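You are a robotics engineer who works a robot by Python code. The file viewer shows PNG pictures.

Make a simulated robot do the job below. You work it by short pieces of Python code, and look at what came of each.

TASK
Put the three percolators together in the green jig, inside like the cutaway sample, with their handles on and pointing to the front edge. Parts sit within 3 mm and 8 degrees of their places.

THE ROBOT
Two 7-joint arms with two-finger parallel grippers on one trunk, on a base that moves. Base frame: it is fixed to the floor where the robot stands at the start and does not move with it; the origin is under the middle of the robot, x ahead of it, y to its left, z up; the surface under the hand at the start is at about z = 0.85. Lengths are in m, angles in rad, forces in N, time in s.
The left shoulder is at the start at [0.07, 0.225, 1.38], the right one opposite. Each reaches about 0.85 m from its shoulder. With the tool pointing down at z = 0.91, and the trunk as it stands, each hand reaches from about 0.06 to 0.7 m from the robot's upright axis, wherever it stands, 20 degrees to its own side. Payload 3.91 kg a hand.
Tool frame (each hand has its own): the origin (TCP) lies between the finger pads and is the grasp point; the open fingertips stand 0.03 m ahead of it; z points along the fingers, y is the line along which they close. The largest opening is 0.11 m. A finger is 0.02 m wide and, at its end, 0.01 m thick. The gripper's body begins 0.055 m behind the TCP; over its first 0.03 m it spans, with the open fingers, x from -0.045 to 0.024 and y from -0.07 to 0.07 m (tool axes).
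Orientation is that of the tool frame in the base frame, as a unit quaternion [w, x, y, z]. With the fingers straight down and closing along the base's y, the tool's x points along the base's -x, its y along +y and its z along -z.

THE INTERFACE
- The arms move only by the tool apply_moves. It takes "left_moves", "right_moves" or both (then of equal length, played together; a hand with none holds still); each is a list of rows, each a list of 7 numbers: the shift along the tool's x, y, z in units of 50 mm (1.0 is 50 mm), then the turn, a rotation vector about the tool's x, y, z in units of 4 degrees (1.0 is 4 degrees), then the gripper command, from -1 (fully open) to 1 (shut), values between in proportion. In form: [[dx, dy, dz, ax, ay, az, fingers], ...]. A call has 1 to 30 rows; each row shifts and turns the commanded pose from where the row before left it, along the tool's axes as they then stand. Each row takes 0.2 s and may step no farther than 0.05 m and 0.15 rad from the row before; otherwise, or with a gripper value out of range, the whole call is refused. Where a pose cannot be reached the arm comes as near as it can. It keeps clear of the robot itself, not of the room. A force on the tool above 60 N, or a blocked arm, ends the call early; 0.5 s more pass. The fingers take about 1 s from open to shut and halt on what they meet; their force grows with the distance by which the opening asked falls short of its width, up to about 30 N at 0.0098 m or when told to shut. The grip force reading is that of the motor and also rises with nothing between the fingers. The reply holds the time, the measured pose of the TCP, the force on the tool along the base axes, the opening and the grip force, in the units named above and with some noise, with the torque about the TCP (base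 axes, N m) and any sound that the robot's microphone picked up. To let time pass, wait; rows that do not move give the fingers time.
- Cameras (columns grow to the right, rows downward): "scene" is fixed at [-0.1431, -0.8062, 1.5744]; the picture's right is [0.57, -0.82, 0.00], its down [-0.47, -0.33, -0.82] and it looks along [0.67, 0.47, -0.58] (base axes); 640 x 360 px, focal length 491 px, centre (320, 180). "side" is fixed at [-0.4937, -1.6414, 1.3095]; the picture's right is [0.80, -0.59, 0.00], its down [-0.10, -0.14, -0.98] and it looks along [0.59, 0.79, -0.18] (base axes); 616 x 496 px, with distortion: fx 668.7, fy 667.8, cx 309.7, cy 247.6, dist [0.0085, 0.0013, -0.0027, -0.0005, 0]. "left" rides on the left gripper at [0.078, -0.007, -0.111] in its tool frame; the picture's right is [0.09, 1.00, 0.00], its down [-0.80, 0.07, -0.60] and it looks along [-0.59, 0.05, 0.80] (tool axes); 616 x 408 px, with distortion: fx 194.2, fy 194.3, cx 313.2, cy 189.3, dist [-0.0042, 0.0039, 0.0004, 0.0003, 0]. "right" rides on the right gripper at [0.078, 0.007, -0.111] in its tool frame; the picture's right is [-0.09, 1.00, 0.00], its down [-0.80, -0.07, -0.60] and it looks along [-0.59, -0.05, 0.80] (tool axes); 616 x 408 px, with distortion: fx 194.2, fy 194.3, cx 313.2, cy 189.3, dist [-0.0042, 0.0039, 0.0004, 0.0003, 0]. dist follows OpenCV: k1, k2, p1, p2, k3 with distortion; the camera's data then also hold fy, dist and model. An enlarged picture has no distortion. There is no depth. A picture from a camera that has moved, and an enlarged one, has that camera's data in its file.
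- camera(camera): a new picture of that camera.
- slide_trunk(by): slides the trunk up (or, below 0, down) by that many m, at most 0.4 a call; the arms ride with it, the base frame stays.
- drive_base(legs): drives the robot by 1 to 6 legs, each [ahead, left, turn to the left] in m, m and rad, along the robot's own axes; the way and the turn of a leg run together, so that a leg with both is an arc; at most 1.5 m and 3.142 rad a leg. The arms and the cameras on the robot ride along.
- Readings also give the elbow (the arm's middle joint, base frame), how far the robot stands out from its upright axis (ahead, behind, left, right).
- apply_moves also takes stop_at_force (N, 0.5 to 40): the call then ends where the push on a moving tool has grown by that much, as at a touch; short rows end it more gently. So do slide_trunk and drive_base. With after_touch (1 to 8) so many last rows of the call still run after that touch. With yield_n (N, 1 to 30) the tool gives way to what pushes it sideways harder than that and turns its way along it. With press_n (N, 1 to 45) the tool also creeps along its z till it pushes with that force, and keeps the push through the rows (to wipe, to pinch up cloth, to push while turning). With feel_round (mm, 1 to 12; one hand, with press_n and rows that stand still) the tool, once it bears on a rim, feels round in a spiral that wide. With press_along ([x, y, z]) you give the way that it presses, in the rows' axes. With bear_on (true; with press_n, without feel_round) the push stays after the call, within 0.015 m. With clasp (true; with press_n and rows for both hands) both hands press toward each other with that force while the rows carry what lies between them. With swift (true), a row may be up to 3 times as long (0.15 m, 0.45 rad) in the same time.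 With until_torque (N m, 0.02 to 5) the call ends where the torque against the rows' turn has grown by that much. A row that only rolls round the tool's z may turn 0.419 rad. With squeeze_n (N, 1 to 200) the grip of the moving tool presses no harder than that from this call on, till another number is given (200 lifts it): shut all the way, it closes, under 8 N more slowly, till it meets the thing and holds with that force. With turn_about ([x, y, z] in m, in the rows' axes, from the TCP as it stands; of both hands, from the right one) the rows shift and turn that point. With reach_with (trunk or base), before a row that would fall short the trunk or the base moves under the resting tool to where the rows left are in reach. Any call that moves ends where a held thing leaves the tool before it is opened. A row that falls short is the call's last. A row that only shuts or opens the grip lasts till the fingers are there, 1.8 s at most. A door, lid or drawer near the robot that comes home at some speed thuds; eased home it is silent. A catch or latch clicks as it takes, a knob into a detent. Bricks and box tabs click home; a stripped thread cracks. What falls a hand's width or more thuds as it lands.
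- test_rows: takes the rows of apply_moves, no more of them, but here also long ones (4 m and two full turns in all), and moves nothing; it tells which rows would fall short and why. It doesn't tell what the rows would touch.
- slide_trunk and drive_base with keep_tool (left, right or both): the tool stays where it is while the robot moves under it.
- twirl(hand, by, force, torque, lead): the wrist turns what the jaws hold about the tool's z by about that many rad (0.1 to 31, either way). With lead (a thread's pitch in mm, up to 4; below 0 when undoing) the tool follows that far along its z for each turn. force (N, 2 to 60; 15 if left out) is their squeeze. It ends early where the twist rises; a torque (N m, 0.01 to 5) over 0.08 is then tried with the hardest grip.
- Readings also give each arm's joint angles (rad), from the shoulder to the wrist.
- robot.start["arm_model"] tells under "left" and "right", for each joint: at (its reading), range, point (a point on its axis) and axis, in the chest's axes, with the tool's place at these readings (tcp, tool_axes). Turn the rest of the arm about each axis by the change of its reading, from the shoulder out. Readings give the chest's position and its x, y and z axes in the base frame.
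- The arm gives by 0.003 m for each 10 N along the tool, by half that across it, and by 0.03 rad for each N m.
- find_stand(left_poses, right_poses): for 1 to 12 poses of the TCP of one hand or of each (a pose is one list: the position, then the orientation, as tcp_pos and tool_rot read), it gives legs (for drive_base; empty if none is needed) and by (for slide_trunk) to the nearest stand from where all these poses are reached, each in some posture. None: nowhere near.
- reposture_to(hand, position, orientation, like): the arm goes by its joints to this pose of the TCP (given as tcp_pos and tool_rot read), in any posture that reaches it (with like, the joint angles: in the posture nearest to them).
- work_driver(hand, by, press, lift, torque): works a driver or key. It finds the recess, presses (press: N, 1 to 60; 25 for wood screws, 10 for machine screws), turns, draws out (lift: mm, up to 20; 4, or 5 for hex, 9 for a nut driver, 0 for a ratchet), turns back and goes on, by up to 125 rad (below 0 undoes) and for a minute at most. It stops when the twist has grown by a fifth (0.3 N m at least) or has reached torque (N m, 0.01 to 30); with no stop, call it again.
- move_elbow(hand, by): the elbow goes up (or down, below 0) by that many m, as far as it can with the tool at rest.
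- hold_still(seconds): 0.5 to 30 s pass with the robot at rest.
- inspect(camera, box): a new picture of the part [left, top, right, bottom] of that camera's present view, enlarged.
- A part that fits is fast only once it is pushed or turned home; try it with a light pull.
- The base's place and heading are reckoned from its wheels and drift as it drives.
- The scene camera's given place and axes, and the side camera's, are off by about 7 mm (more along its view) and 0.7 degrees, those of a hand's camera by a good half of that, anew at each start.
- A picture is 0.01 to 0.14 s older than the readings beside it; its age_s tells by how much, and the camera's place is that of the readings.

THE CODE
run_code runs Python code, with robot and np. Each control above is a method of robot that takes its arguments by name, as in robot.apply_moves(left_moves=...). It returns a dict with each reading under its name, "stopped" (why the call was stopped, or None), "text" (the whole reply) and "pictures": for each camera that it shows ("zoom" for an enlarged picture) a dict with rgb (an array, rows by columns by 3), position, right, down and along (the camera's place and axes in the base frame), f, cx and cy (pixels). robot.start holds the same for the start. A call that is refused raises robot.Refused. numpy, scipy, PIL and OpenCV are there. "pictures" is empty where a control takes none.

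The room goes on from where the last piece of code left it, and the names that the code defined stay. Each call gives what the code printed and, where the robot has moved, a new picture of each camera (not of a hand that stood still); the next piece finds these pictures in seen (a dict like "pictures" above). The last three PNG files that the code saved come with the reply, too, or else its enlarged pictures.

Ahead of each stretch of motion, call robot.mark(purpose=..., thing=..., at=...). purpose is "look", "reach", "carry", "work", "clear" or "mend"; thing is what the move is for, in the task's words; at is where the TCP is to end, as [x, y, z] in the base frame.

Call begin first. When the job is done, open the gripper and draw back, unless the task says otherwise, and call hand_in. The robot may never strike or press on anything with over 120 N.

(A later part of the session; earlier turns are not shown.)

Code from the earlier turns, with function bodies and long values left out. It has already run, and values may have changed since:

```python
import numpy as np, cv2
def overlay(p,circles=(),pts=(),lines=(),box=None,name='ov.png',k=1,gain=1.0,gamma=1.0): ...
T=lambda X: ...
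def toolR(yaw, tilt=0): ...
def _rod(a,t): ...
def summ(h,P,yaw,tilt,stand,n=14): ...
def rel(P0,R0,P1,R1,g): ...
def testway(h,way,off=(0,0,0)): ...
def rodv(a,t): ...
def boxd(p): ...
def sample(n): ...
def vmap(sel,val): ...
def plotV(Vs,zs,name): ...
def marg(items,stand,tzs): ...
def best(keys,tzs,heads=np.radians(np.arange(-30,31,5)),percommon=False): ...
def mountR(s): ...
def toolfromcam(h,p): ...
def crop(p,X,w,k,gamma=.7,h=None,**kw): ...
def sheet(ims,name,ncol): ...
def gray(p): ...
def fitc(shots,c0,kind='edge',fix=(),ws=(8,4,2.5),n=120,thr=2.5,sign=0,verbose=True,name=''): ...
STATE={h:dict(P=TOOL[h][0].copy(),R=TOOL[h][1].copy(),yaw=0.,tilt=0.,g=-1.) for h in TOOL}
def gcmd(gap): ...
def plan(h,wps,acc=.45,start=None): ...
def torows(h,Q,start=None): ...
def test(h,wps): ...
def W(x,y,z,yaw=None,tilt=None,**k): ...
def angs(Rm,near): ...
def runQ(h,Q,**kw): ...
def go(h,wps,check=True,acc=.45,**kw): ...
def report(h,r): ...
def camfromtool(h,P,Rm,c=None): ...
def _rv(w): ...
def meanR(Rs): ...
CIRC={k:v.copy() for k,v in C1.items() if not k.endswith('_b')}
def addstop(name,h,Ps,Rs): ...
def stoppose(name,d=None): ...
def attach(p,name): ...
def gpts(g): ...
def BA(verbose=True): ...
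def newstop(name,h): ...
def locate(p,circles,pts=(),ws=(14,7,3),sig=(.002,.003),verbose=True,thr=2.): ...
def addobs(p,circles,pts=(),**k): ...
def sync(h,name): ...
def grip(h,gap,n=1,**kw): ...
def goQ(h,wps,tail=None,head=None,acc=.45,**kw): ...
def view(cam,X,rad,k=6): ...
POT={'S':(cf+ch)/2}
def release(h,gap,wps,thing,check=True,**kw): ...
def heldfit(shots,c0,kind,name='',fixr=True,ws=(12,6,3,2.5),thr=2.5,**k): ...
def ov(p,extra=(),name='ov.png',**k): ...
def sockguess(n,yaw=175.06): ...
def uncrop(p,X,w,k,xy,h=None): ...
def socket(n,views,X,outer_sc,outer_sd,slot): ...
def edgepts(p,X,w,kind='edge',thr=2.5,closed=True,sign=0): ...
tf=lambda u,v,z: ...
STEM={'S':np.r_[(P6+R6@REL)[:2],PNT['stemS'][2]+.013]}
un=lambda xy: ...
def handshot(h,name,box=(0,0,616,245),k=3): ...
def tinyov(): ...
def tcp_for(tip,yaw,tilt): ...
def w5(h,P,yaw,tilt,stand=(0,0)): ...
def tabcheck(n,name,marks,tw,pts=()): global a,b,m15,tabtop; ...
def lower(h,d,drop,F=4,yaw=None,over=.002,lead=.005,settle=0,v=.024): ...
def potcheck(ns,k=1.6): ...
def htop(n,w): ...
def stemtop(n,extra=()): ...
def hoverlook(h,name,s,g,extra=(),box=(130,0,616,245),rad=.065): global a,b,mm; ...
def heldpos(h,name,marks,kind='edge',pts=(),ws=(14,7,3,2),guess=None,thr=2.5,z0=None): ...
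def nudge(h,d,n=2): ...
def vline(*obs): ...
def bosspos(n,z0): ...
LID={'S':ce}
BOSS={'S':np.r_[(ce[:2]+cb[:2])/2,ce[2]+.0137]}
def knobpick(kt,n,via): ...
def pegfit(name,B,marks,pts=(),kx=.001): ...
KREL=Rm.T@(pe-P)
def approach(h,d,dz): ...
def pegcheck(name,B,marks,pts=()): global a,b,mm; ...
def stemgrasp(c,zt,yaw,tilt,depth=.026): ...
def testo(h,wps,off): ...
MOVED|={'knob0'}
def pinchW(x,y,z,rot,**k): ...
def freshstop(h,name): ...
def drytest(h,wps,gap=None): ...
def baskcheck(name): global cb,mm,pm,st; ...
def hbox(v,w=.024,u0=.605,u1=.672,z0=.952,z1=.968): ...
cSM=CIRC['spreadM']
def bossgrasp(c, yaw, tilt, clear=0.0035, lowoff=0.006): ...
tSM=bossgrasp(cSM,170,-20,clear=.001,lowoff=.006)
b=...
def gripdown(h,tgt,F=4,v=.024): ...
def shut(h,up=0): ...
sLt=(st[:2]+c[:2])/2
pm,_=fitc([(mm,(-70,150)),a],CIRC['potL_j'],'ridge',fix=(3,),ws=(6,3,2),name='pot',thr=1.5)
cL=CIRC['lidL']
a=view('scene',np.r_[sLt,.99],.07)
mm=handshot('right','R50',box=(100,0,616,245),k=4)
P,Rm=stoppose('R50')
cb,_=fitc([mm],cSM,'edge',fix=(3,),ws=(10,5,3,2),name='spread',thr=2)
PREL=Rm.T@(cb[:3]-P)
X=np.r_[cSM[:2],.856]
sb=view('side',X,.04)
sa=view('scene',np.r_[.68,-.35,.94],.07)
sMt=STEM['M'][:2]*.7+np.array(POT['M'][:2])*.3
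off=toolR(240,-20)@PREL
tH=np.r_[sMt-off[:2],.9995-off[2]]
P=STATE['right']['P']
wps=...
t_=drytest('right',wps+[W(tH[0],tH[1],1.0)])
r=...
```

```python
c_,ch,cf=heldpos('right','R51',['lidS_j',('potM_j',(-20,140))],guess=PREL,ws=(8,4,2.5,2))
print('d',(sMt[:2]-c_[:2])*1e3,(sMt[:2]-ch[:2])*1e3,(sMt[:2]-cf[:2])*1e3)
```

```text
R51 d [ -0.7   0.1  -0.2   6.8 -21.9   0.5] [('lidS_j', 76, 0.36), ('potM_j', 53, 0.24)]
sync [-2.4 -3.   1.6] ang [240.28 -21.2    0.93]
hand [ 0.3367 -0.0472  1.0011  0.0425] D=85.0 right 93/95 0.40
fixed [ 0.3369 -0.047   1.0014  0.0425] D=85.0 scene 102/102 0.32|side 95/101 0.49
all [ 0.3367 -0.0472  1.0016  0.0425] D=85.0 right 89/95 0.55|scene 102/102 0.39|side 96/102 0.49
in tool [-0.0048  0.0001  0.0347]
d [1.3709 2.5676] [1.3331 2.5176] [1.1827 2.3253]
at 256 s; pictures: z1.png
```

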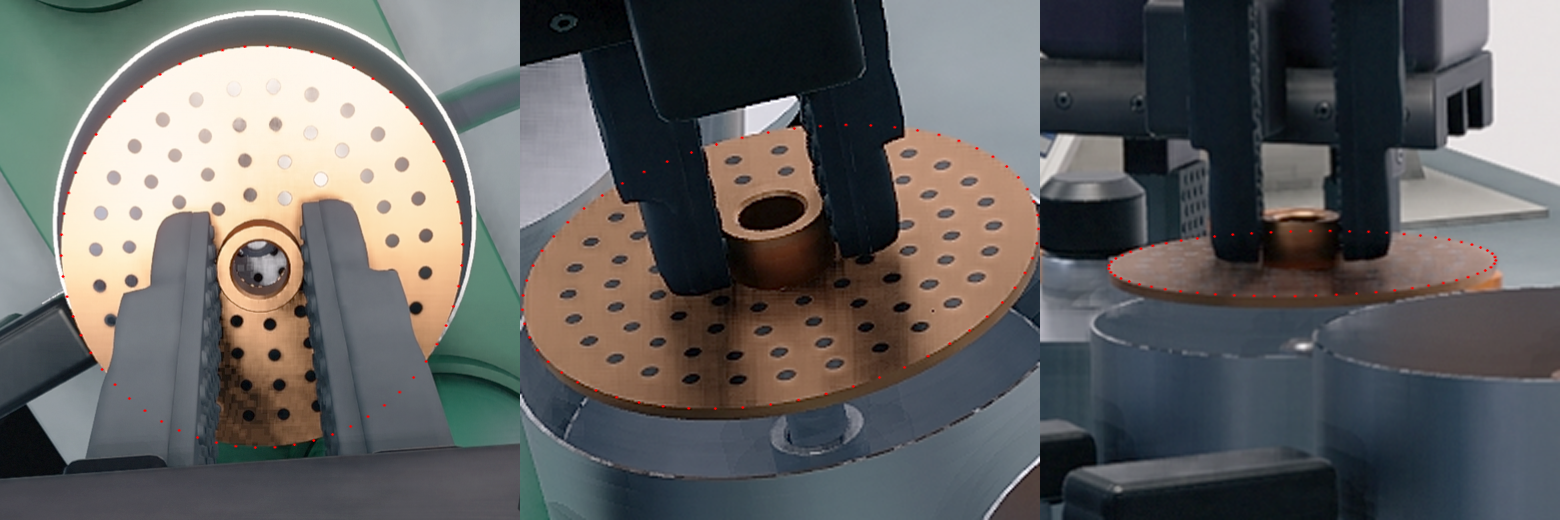

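```python
d=(sMt[:2]-(cf[:2]+c_[:2])/2)*.8
r=lower('right',d,c_[2]-.9685,F=3,over=.003,lead=.005)
mm=handshot('right','R52',box=(100,0,616,245),k=4)
locate(mm,[('potM_j',(-50,170))],ws=(8,4,2.5,2),thr=1.5); sync('right','R52'); P,Rm=stoppose('R52'); print(P+Rm@PREL)
a=view('scene',np.r_[sMt,.975],.06)
pm,_=fitc([(mm,(-50,170)),a],CIRC['potM_j'],'ridge',fix=(3,),ws=(6,3,2),name='pot',thr=1.5)
cb,_=fitc([(mm,(-50,170))],np.r_[P+Rm@PREL,.0425],'edge',fix=(3,),ws=(4,2.5,2),name='spread',thr=2)
print('spread-pot',(cb-pm)*1e3)
sheet([crop(mm,cb[:3],330,1,circles=[pm,cb]),crop(a,pm[:3],200,1.6,circles=[pm,cb])],'z1.png',2)
```

```text
shift mm [1. 2. 0.] drop 33.1 rows 9
t=258.3 right stop: stopped in row 9 (right hand): the force on the tool changed by as much as was asked; the commanded pose now lies on the row's line, as far along as the tool got | at [ 0.3361 -0.0514  1.0042] err mm [3.  0.6 4.6] read-err [1.9 0.3 4.6] ang [240.45 -20.31   0.18] F [-0.8, -0.2, 0.5] gap 0.0167 grip 30.5
   q [1.607, -0.003, -2.058, 2.054, -0.89, -0.471, -0.691] elbow [0.4302, -0.3519, 1.3809] chest z 1.38
    ['stops so far: 1, the hardest at 86 N', "stopped in row 9 (right hand): the force on the tool changed by as much as was asked; the commanded pose now lies on the row's line, as far along as the tool got"]
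R52 d [ 0.2 -0.4 -0.1  0.  -0.1 -0. ] [('potM_j', 73, 0.08)]
sync [-1.   1.2 -0.4] ang [240.27 -20.16   0.11]
[ 0.3388 -0.0438  0.9692]
pot [ 0.3389 -0.0452  0.9886  0.0475] D=95.1 right 73/73 0.16|scene 86/88 0.24
spread [ 0.3387 -0.0438  0.9694  0.0425] D=85.0 right 73/73 0.13
spread-pot [ -0.1942   1.3928 -19.1904  -5.0315]
at 258 s; pictures: scene, right, side, z1.png
```

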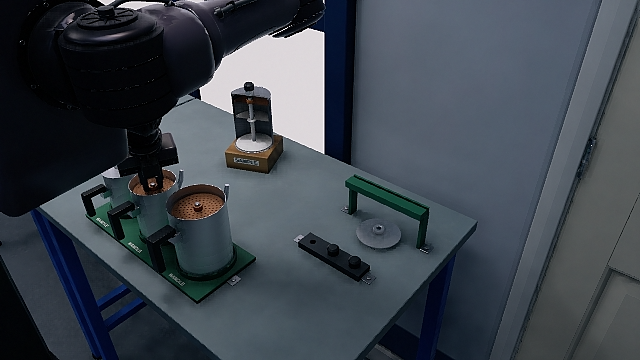

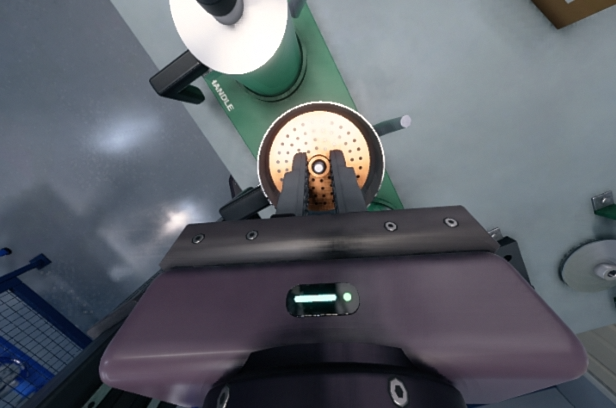

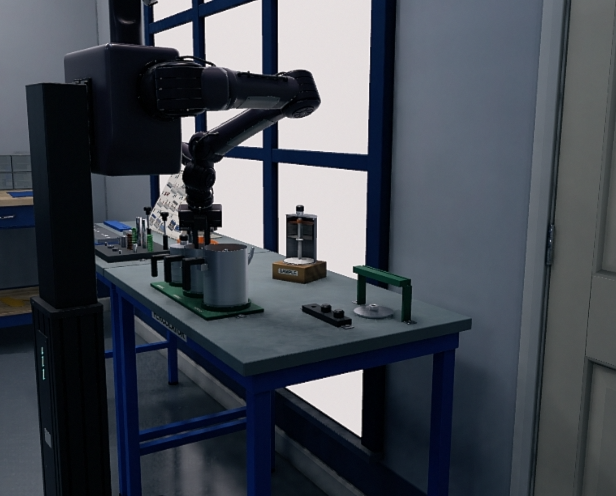

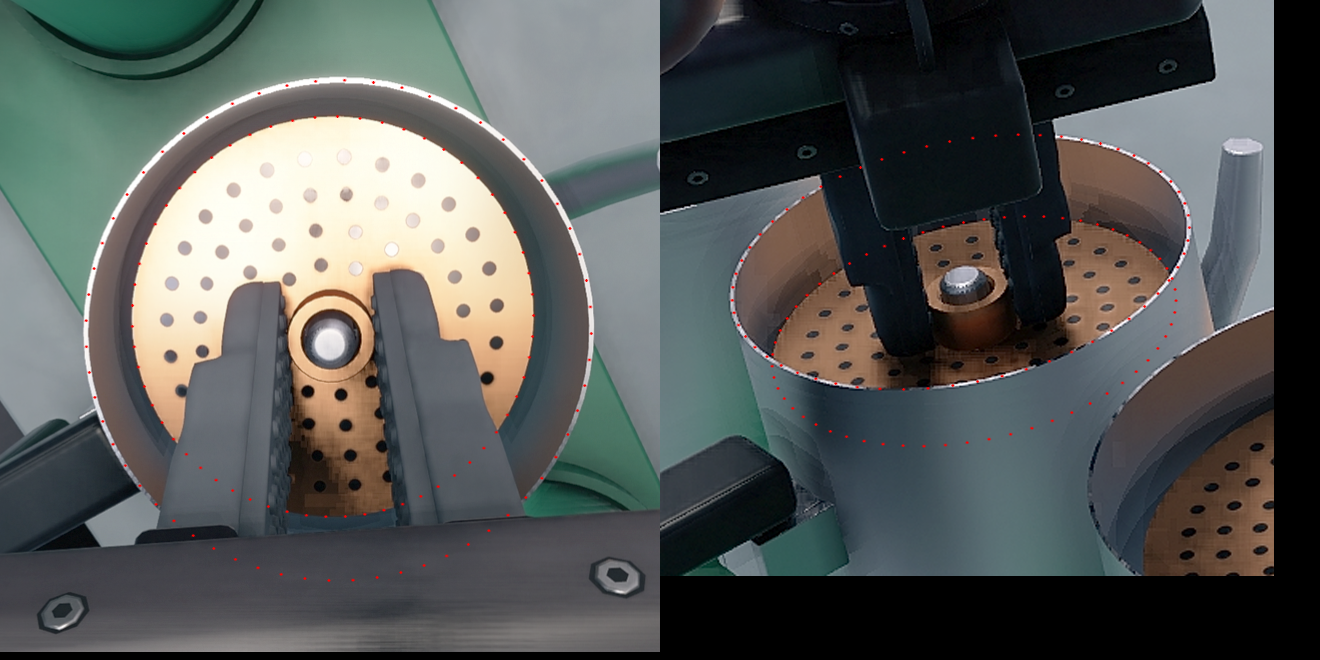

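```python
CIRC['spreadM_j']=cb.copy()
cLM=CIRC['lidM']; print(cLM,T(cLM[:3]))
tLM=bossgrasp(np.r_[cLM[:2],.861],175,-22,clear=.0025,lowoff=.007); zt=toolR(175,-22)[:,2]; print(tLM,T(tLM))
P=STATE['right']['P'].copy()
wps=[W(P[0],P[1],1.058,r=.015,v=.15),W(.46,-.20,1.07,212,-21,r=.05),W(*(tLM-.115*zt+[-.012,.01,0]),177,-22,r=.03),W(*(tLM-.035*zt),175,-22,gap=.038,v=.12)]
t_=drytest('right',wps+[W(*tLM)],.03); print(t_); Q=plan('right',wps); print(np.round(np.c_[np.array([T(q[:3]) for q in Q]),Q[:,3:5]],3))
if 'every row' in t_:
    r=release('right',.030,wps,'medium spreader plate')
    mm=handshot('right','R53',box=(100,0,616,245),k=4)
    locate(mm,['lidM'],ws=(10,5,2.5,2),thr=1.5)
    a=view('scene',np.r_[sMt,.975],.06)
    cb,_=fitc([(a,(-40,120))],CIRC['spreadM_j'],'edge',fix=(2,3),ws=(4,2.5,2),name='spread',thr=2)
    sb=view('side',np.r_[cLM[:2],.91],.07)
    sheet([crop(mm,cLM[:3],300,1,circles=[cLM,np.r_[cLM[:2],.871,.0116]]),crop(a,pm[:3],200,1.5,circles=[pm,cb]),crop(sb,np.r_[cLM[:2],.91],150,2,gamma=.6)],'z1.png',3)
```

```text
[ 0.6006 -0.4419  0.8575  0.0491] [ 0.6371 -0.3875  0.8575]
[ 0.5917 -0.4412  0.8951] [ 0.6282 -0.3875  0.8951]
every row is in reach
[[  0.338  -0.021   1.018 240.    -20.   ]
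 [  0.338  -0.021   1.044 239.994 -20.   ]
 [  0.358  -0.04    1.06  235.963 -20.144]
 [  0.387  -0.07    1.062 230.015 -20.357]
 [  0.416  -0.099   1.065 224.067 -20.569]
 [  0.446  -0.129   1.067 218.115 -20.781]
 [  0.472  -0.161   1.066 212.061 -20.985]
 [  0.492  -0.196   1.058 206.061 -21.169]
 [  0.508  -0.233   1.047 200.231 -21.336]
 [  0.524  -0.269   1.036 194.407 -21.503]
 [  0.54   -0.306   1.024 188.583 -21.669]
 [  0.556  -0.342   1.013 182.759 -21.835]
 [  0.573  -0.372   0.998 177.923 -21.969]
 [  0.587  -0.382   0.976 176.322 -22.   ]
 [  0.598  -0.384   0.957 175.794 -22.   ]
 [  0.609  -0.386   0.938 175.274 -22.   ]
 [  0.615  -0.387   0.928 175.    -22.   ]]
rows 18
t=263.2 right stop: None | at [ 0.5797 -0.4412  0.9293] err mm [ 1.1 -1.2  1.8] read-err [ 0.7 -1.2  0.3] ang [175.6  -22.21  -0.27] F [-0.4, 0.2, 0.0] gap 0.0377 grip 0.0
   q [1.457, 0.941, -2.135, 1.653, -0.616, -0.375, -0.873] elbow [0.3182, -0.5998, 1.3496] chest z 1.3836
    ['stops so far: 1, the hardest at 86 N']
R53 d [ 0.3  1.3  1.   0.1 -0.1  0. ] [('lidM', 68, 0.1)]
spread [ 0.3377 -0.0447  0.9694  0.0425] D=85.0 scene 51/51 0.19
at 263 s; pictures: scene, right, side, z1.png
```

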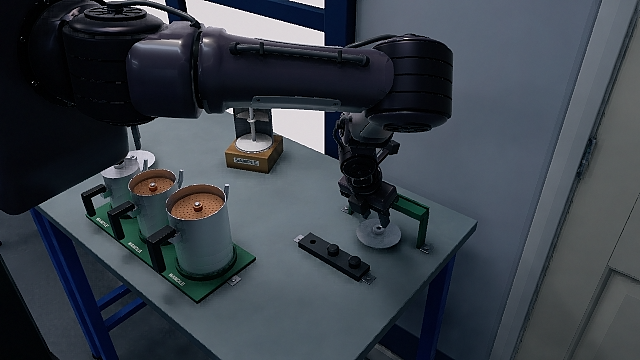

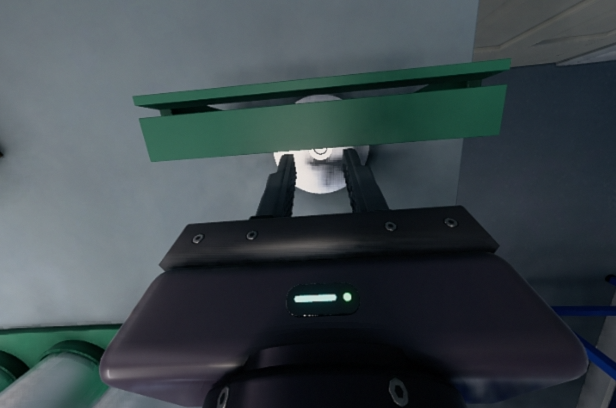

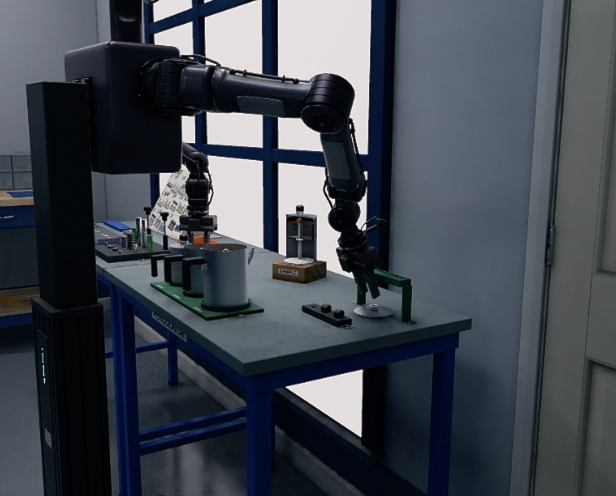

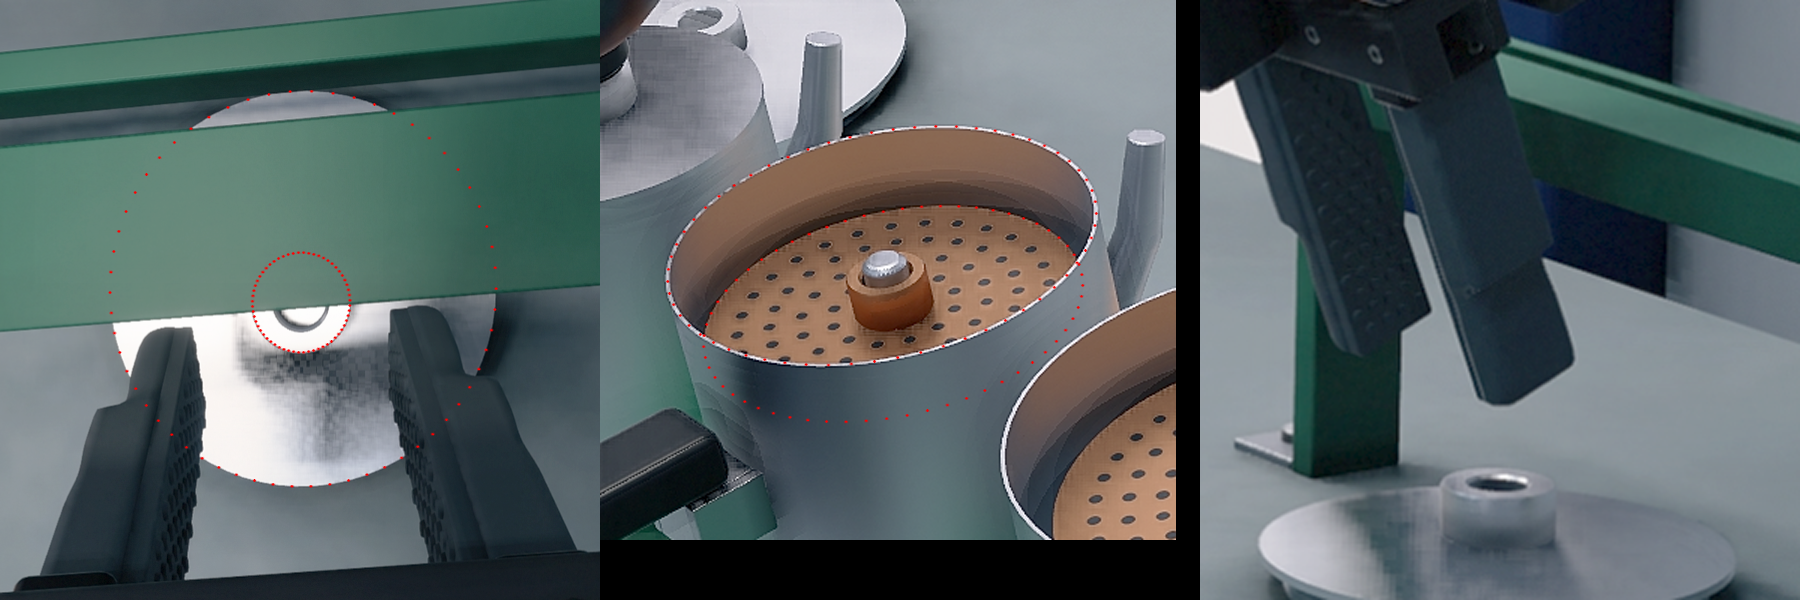

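```python
mm=handshot('left','L22',box=(60,0,560,245),k=4); locate(mm,['lidL'],ws=(10,5,3,2),thr=1.5); sync('left','L22')
tg=np.r_[cL[:2],.8937]
robot.mark(purpose='reach',thing='large lid',at=[float(x) for x in tg])
r=gripdown('left',tg)
if not r['stopped'] or STATE['left']['P'][2]<.897:
    r=shut('left',up=.0007 if r['stopped'] else 0)
mm=handshot('left','L23',box=(60,0,560,245),k=4)
P,Rm=stoppose('L23'); print(P)
cb,_=fitc([mm],cL,'edge',fix=(3,),ws=(10,5,3,2),name='lid',thr=2)
LREL=Rm.T@(cb[:3]-P); print(LREL)
sheet([crop(mm,cb[:3],330,1,circles=[cb])],'z1.png',1)
```

```text
L22 d [-0.5  1.2  0.5  0.5 -0.1  0. ] [('lidL', 107, 0.08)]
sync [-1.3 -0.2  1.9] ang [222.12   0.01  -0.15]
t=265.9 left stop: None | at [0.4799 0.2426 0.894 ] err mm [-0.1 -2.9  0.3] read-err [ 1.1 -1.7  0.2] ang [222.14   0.04  -0.25] F [-0.2, 0.6, 0.6] gap 0.038 grip 0.0
   q [1.456, 1.087, -2.168, 1.566, -0.873, -0.052, -0.358] elbow [0.2778, 0.3394, 1.3442] chest z 1.3742
    ['stops so far: 1, the hardest at 86 N']
t=266.6 left stop: None | at [0.4805 0.2432 0.8934] err mm [ 0.5 -2.3 -0.3] read-err [ 0.8 -1.7 -0.9] ang [222.12   0.1   -0.24] F [0.1, 0.0, -0.3] gap 0.0233 grip 30.3
   q [1.454, 1.086, -2.168, 1.564, -0.873, -0.051, -0.36] elbow [0.2813, 0.335, 1.346] chest z 1.3742
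    ['stops so far: 1, the hardest at 86 N']
[0.4799 0.2453 0.8928]
lid [0.4794 0.2447 0.8561 0.057 ] D=114.0 left 92/92 0.20
[-0.0008  0.0001  0.0367]
at 267 s; pictures: scene, left, side, z1.png
```

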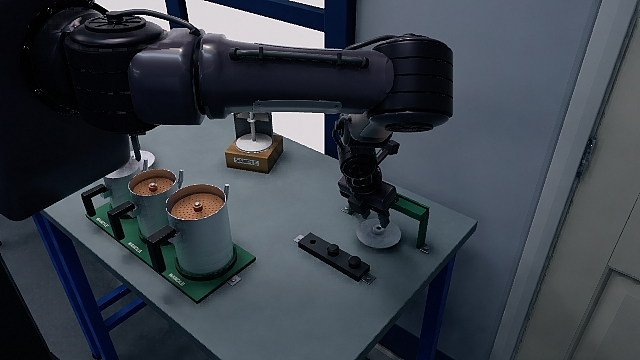

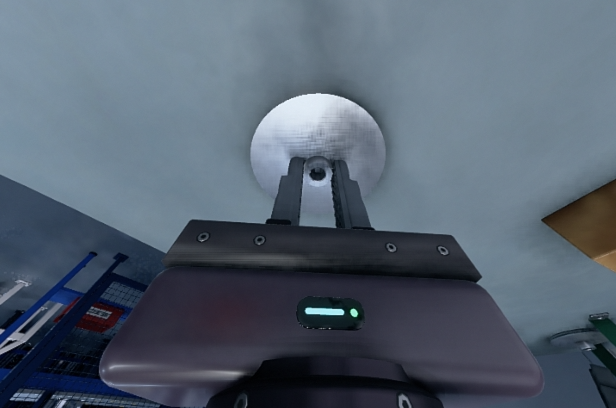

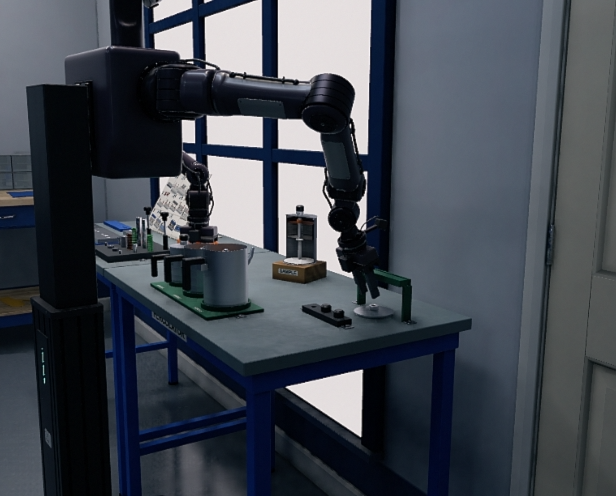

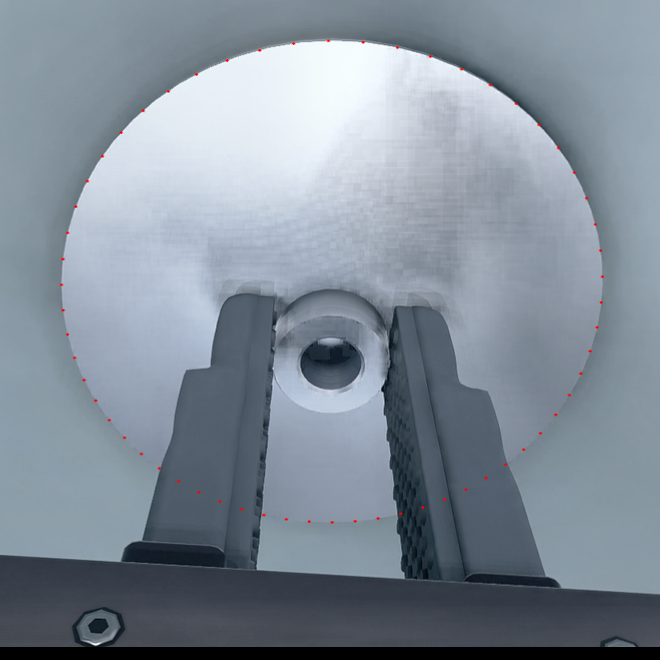

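```python
MOVED.add('lidL')
sL=np.array([.3271,-.1902]); off=toolR(222,0)@LREL; tH=np.r_[sL-off[:2],1.024-off[2]]
P=STATE['left']['P']
wps=[W(P[0],P[1],.935,r=.02,v=.15),W(.47,.13,1.075,222,0,r=.05),W(tH[0]+.011,tH[1]+.022,1.078,222,0,r=.015),W(*tH,222,0,v=.06)]
t_=drytest('left',wps+[W(tH[0],tH[1],1.045)]); print(t_); print(np.round(plan('left',wps),3))
if 'every row' in t_:
    robot.mark(purpose='carry',thing='large lid',at=[float(tH[0]),float(tH[1]),1.047])
    r=go('left',wps)
    g=np.r_[sL,1.024,.057]
    hoverlook('left','L24',sL,g,box=(60,0,560,245),rad=.075)
    c_,ch,cf=heldpos('left','L24',[('potM_j',(170,340)),('potL_j',(0,80)),'knob1'],guess=LREL,ws=(8,4,2.5,2))
    print('d',(sL[:2]-c_[:2])*1e3,(sL[:2]-ch[:2])*1e3,(sL[:2]-cf[:2])*1e3)
    sheet([crop(x,c_[:3],w,k,circles=[c_]) for x,w,k in ((mm,330,.9),(a,220,1.4),(b,170,1.8))],'z1.png',3)
```

```text
every row is in reach
[[  0.48    0.246   0.908 222.      0.      1.   ]
 [  0.48    0.24    0.938 222.      0.      1.   ]
 [  0.477   0.215   0.972 222.      0.      1.   ]
 [  0.475   0.188   1.005 222.      0.      1.   ]
 [  0.473   0.161   1.038 222.      0.      1.   ]
 [  0.466   0.128   1.065 222.      0.      1.   ]
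 [  0.452   0.089   1.075 222.      0.      1.   ]
 [  0.435   0.05    1.076 222.      0.      1.   ]
 [  0.417   0.011   1.076 222.      0.      1.   ]
 [  0.4    -0.029   1.077 222.      0.      1.   ]
 [  0.383  -0.068   1.077 222.      0.      1.   ]
 [  0.365  -0.107   1.077 222.      0.      1.   ]
 [  0.348  -0.146   1.078 222.      0.      1.   ]
 [  0.336  -0.172   1.074 222.      0.      1.   ]
 [  0.331  -0.182   1.066 222.      0.      1.   ]
 [  0.328  -0.19    1.061 222.      0.      1.   ]]
rows 16
t=270.8 left stop: None | at [ 0.3275 -0.1949  1.0585] err mm [-0.1 -5.3 -2.1] read-err [ 0.2 -3.1 -2.2] ang [222.17  -0.02  -0.45] F [-0.6, -0.1, -0.9] gap 0.0233 grip 29.5
   q [1.728, -0.007, -1.876, 2.047, -1.229, 0.003, 1.196] elbow [0.4268, 0.0559, 1.4196] chest z 1.379
    ['stops so far: 1, the hardest at 86 N']
L24 d [1.7 1.4 0.3 1.6 1.7 0.7] [('potM_j', 46, 0.14), ('potL_j', 9, 0.78), ('knob1', 111, 0.63)]
sync [ 1.1 -1.  -2.2] ang [222.2    0.03  -0.34]
hand [ 0.3279 -0.1911  1.0218  0.057 ] D=114.0 left 94/96 0.26
fixed [ 0.3284 -0.1906  1.0221  0.057 ] D=114.0 scene 106/107 0.21|side 98/101 0.27
all [ 0.3281 -0.191   1.0223  0.057 ] D=114.0 left 95/97 0.82|scene 106/108 0.47|side 97/100 0.23
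in tool [-0.0007  0.0001  0.0362]
d [-1.0048  0.8044] [-0.8366  0.8791] [-1.2904  0.4401]
at 271 s; pictures: scene, left, side, ov.png, z1.png
```

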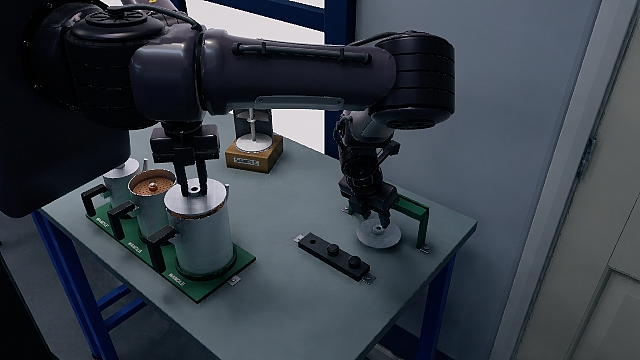

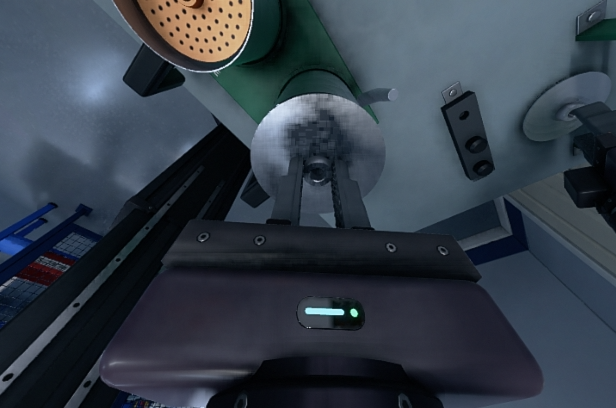

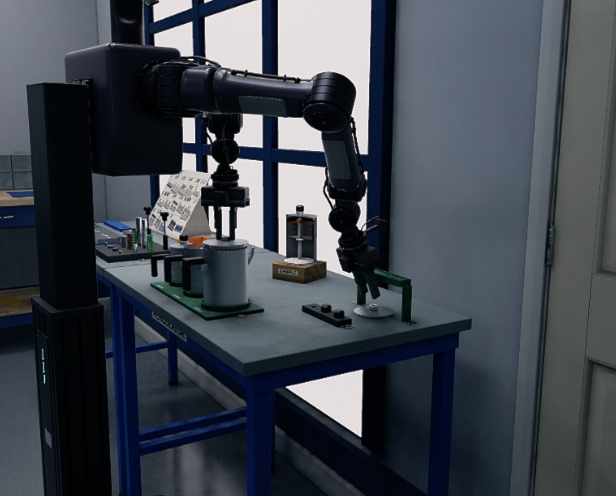

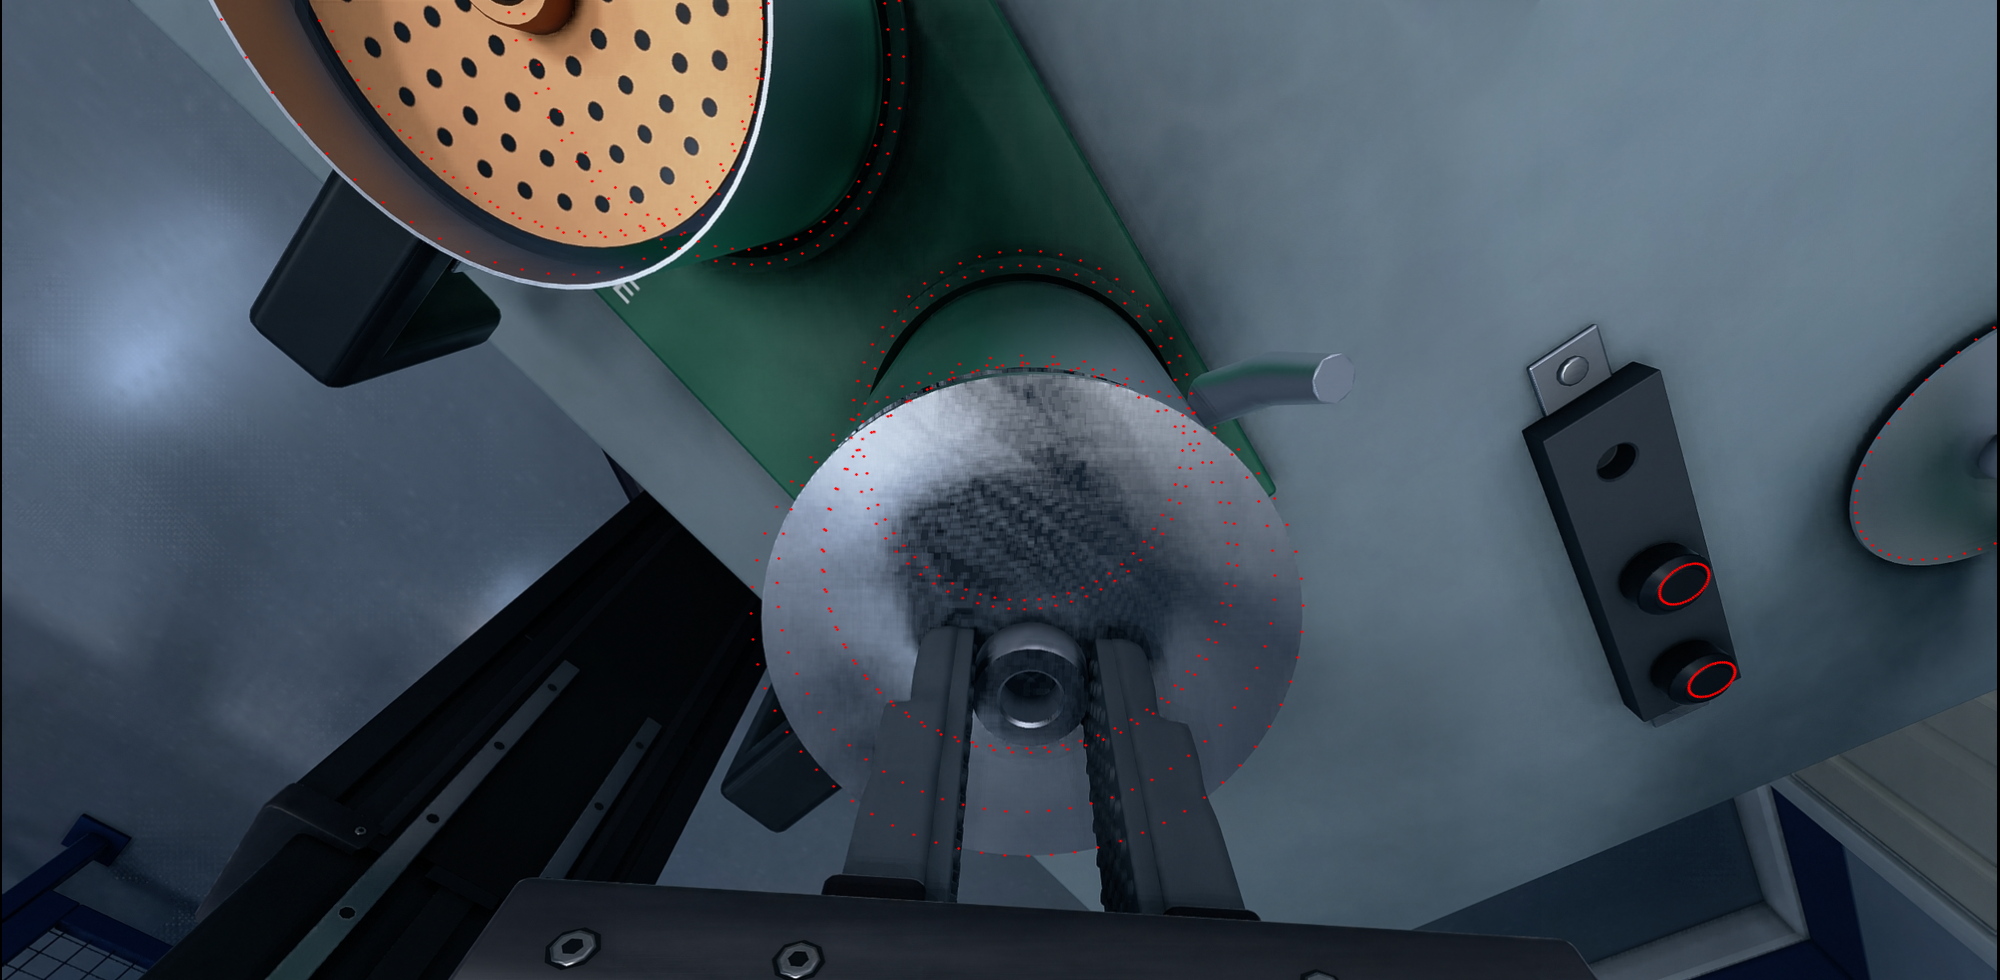

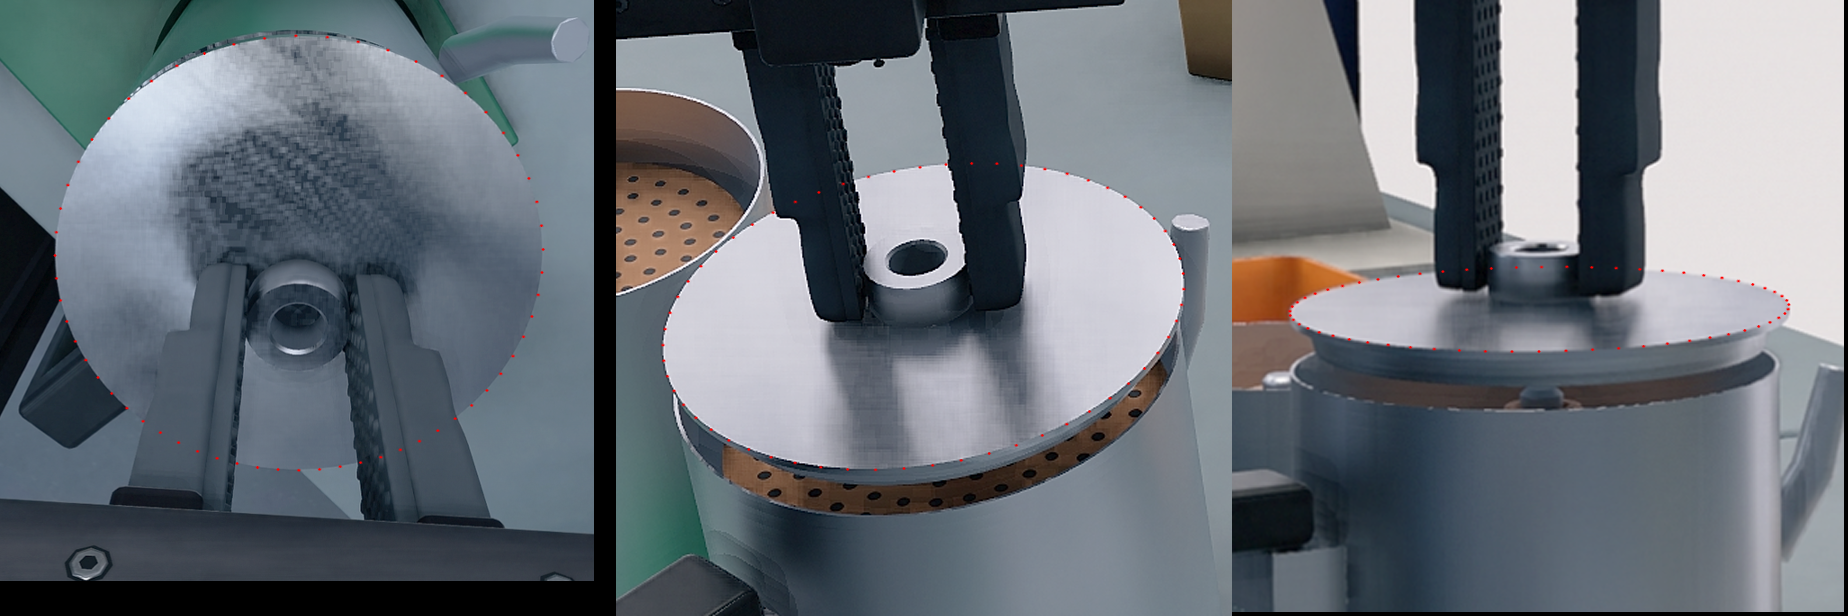

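```python
d=(sL[:2]-(cf[:2]+c_[:2])/2)*.8
r=lower('left',d,c_[2]-1.0105,F=3,over=.003,lead=.002)
a=view('scene',np.r_[sL,1.01],.075); b=view('side',np.r_[sL,1.01],.075)
cb,_=fitc([a,b],np.r_[sL,1.0105,.057],'edge',fix=(3,),ws=(6,3,2),name='lid',thr=2)
print('lid-pot',(cb[:3]-np.r_[sL,1.0085])*1e3)
sheet([crop(x,cb[:3],w,k,circles=[cb]) for x,w,k in ((a,220,1.8),(b,170,2.3))],'z1.png',2)
```

```text
shift mm [-0.9  0.5  0. ] drop 11.8 rows 4
t=272.3 left stop: stopped in row 4 (left hand): the force on the tool changed by as much as was asked; the commanded pose now lies on the row's line, as far along as the tool got | at [ 0.3274 -0.1929  1.0469] err mm [-0.4 -2.8  3.2] read-err [ 1.3 -1.3  2.1] ang [222.14   0.11  -0.31] F [-0.1, -0.4, -0.7] gap 0.0229 grip 30.5
   q [1.705, -0.009, -1.904, 2.037, -1.211, -0.024, 1.183] elbow [0.4293, 0.056, 1.4107] chest z 1.379
    ['stops so far: 1, the hardest at 86 N', "stopped in row 4 (left hand): the force on the tool changed by as much as was asked; the commanded pose now lies on the row's line, as far along as the tool got"]
lid [ 0.328  -0.1893  1.0106  0.057 ] D=114.0 scene 106/106 0.29|side 104/104 0.30
lid-pot [0.8681 0.9467 2.1187]
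at 272 s; pictures: scene, left, side, z1.png
```

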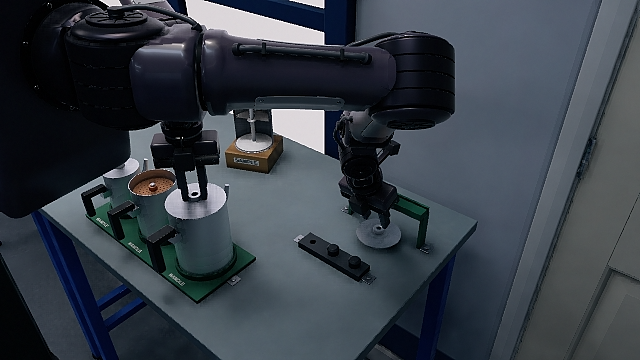

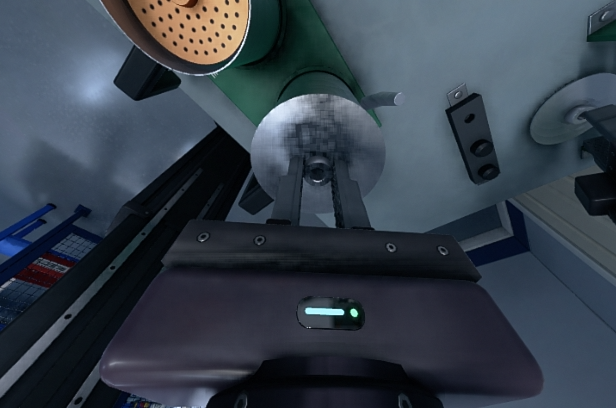

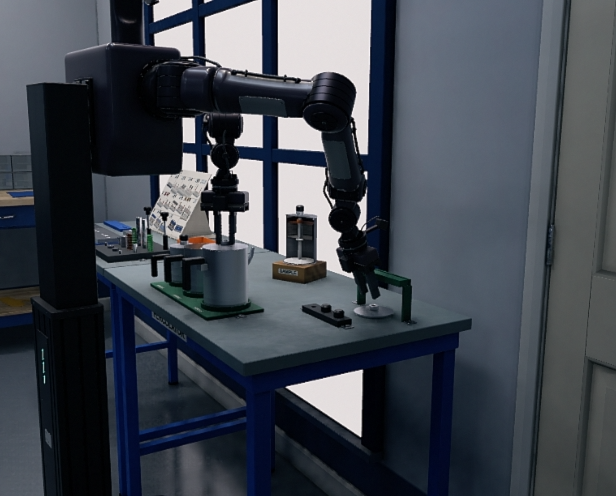

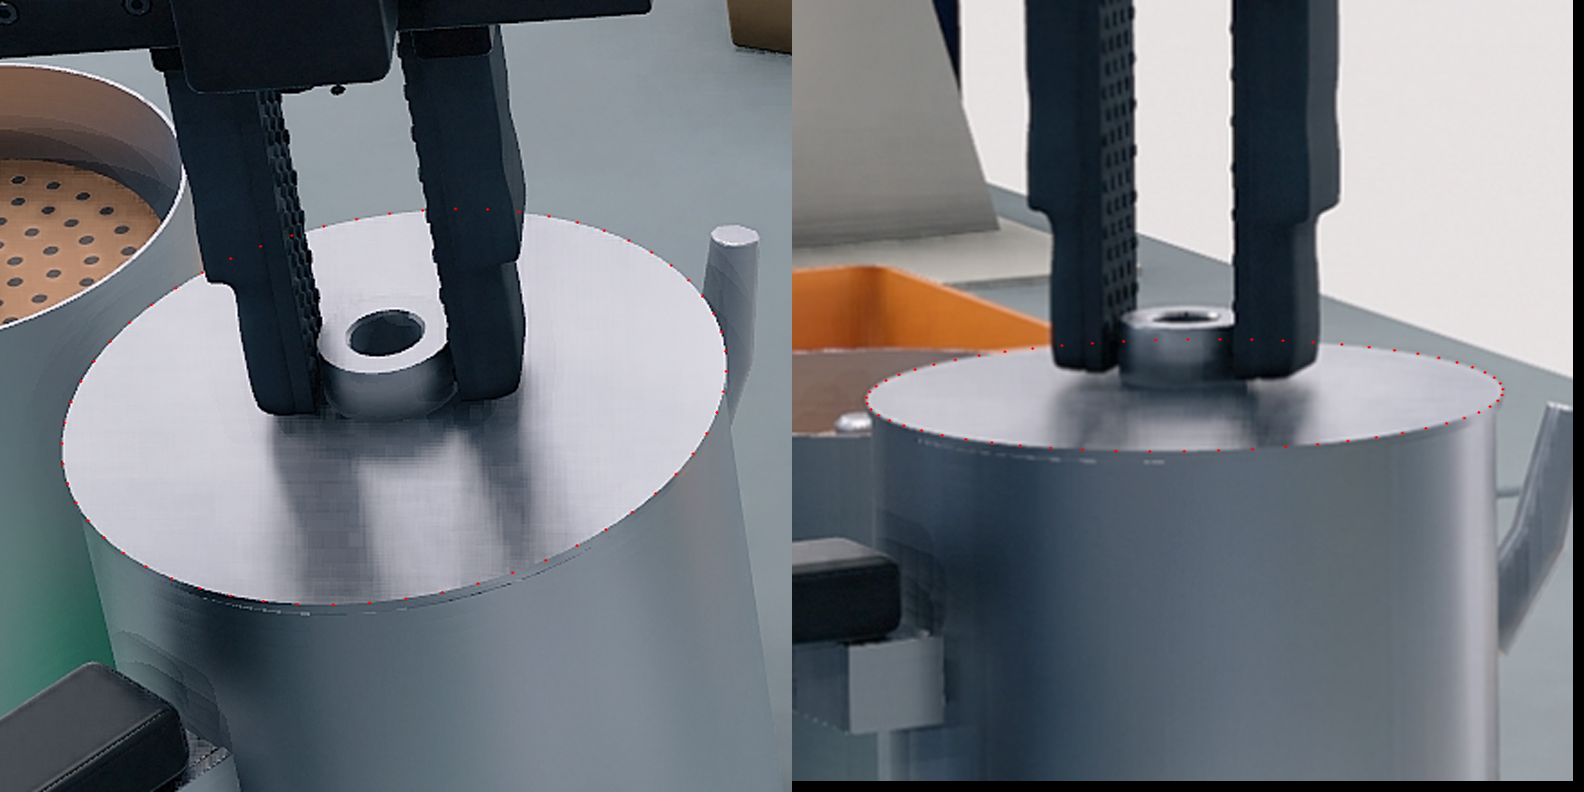

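```python
P=STATE['left']['P'].copy()
wps=[W(P[0],P[1],1.09,r=.018,v=.15),W(.44,.27,1.10,215,0,gap=.11)]
r=release('left',.038,wps,'large lid')
print(LID,BOSS,KREL)
a=view('scene',np.r_[sL,1.01],.075); b=view('side',np.r_[sL,1.01],.075)
cb,_=fitc([a,b],cb,'edge',fix=(3,),ws=(6,3,2),name='lid',thr=2); CIRC['lidL_j']=cb.copy()
print('lid-pot',(cb[:3]-np.r_[sL,1.0085])*1e3)
```

```text
rows 15
t=276.2 left stop: None | at [0.4407 0.2722 1.099 ] err mm [ 0.7  2.2 -1. ] read-err [-0.2  3.  -1. ] ang [215.18   0.13  -0.46] F [-0.4, -0.5, -0.5] gap 0.1081 grip 0.0
   q [2.169, 1.47, -2.255, 1.944, -1.471, 0.019, -0.503] elbow [0.1706, 0.3769, 1.3956] chest z 1.3791
    ['stops so far: 1, the hardest at 86 N']
{'S': array([0.349 , 0.0829, 0.9703, 0.041 ])} {'S': array([0.349, 0.083, 0.984])} [ 0.001  -0.0003  0.0432]
lid [ 0.328  -0.1894  1.0105  0.057 ] D=114.0 scene 120/120 0.24|side 115/117 0.27
lid-pot [0.9413 0.7796 2.006 ]
at 276 s; pictures: scene, left, side, 1499_zoom.png, 1500_zoom.png, 1501_zoom.png
```

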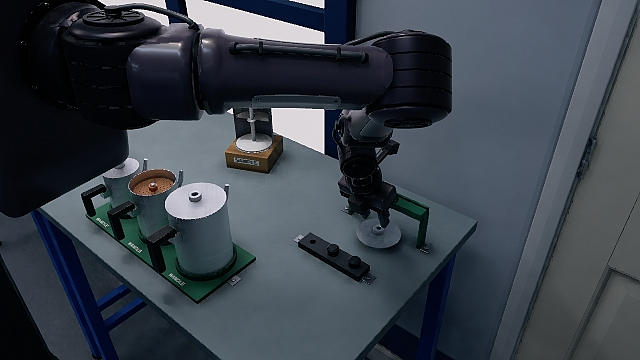

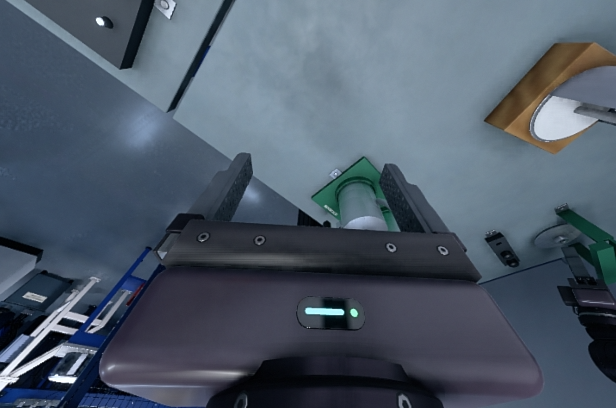

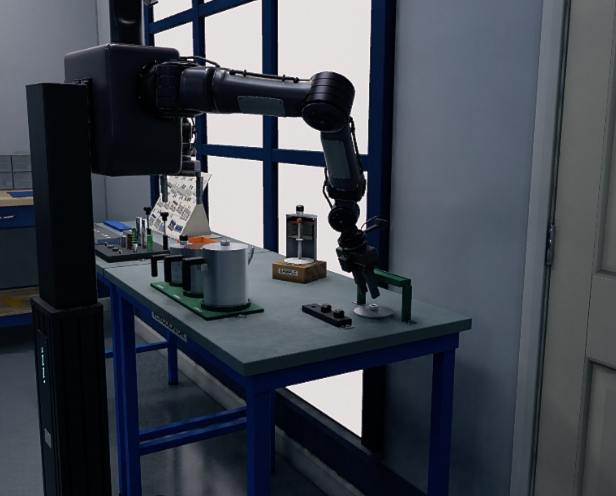

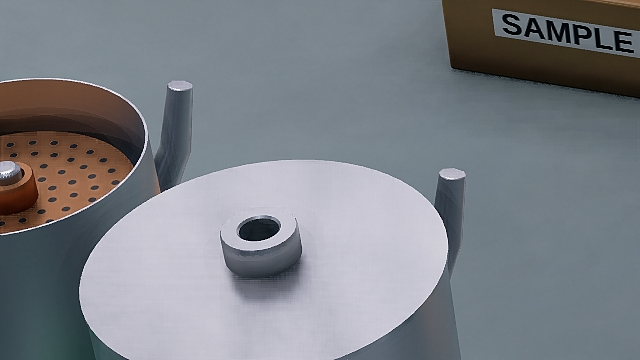

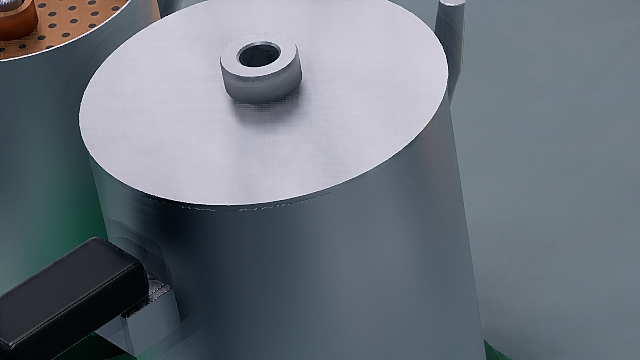

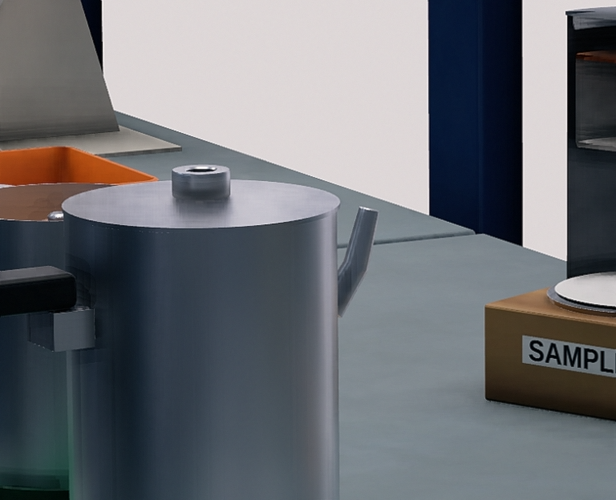

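```python
mm=handshot('right','R54',box=(100,0,616,245),k=4); locate(mm,['lidM'],ws=(10,5,3,2),thr=1.5); sync('right','R54')
tg=tLM-[0,0,.001]; s=STATE['right']; P0=s['P'].copy(); n=8
robot.mark(purpose='reach',thing='medium lid',at=[float(x) for x in tg])
r=runQ('right',np.array([np.r_[P0+(tg-P0)*(i+1)/n,175,-22,s['g']] for i in range(n)]),stop_at_force=4)
if not r['stopped'] or STATE['right']['P'][2]<.897:
    r=shut('right',up=.0007 if r['stopped'] else 0)
mm=handshot('right','R55',box=(100,0,616,245),k=4)
P,Rm=stoppose('R55'); print(P,T(P))
sa=view('scene',cLM[:3],.07); sb=view('side',cLM[:3]+[0,0,.03],.07)
cb,_=fitc([(mm,(100,250))],cLM,'edge',fix=(3,),ws=(10,5,3,2),name='lid',thr=2)
LREL=Rm.T@(cb[:3]-P); print(LREL)
sheet([crop(mm,cb[:3],300,1,circles=[cb]),crop(sb,cLM[:3]+[0,0,.03],150,2,gamma=.6)],'z1.png',2)
```

```text
R54 d [ 0.1  1.8  0.9  0.1 -0.   0. ] [('lidM', 64, 0.1)]
sync [0.5 2.5 1.5] ang [175.44 -22.14  -0.22]
t=278.3 right stop: None | at [ 0.5914 -0.4434  0.893 ] err mm [-0.3 -2.2 -1.1] read-err [ 1.8 -1.7 -0.6] ang [175.59 -22.26  -0.41] F [-1.2, 0.2, -0.3] gap 0.0377 grip 0.0
   q [1.381, 0.869, -2.129, 1.524, -0.552, -0.34, -0.901] elbow [0.3317, -0.5903, 1.3279] chest z 1.3775
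    ['stops so far: 1, the hardest at 86 N']
t=279.3 right stop: None | at [ 0.5918 -0.444   0.8935] err mm [ 0.1 -2.9 -0.6] read-err [ 2.1 -1.9 -0.2] ang [175.54 -22.18  -0.27] F [1.3, -0.7, 0.3] gap 0.023 grip 30.4
   q [1.381, 0.867, -2.129, 1.522, -0.555, -0.34, -0.901] elbow [0.3317, -0.5903, 1.3279] chest z 1.3775
    ['stops so far: 1, the hardest at 86 N']
[ 0.5921 -0.4418  0.8934] [ 0.6286 -0.388   0.8934]
lid [ 0.6053 -0.4423  0.865   0.0491] D=98.2 right 10/12 0.67
[ 0.0016 -0.0004  0.0313]
at 279 s; pictures: scene, right, side, z1.png
```

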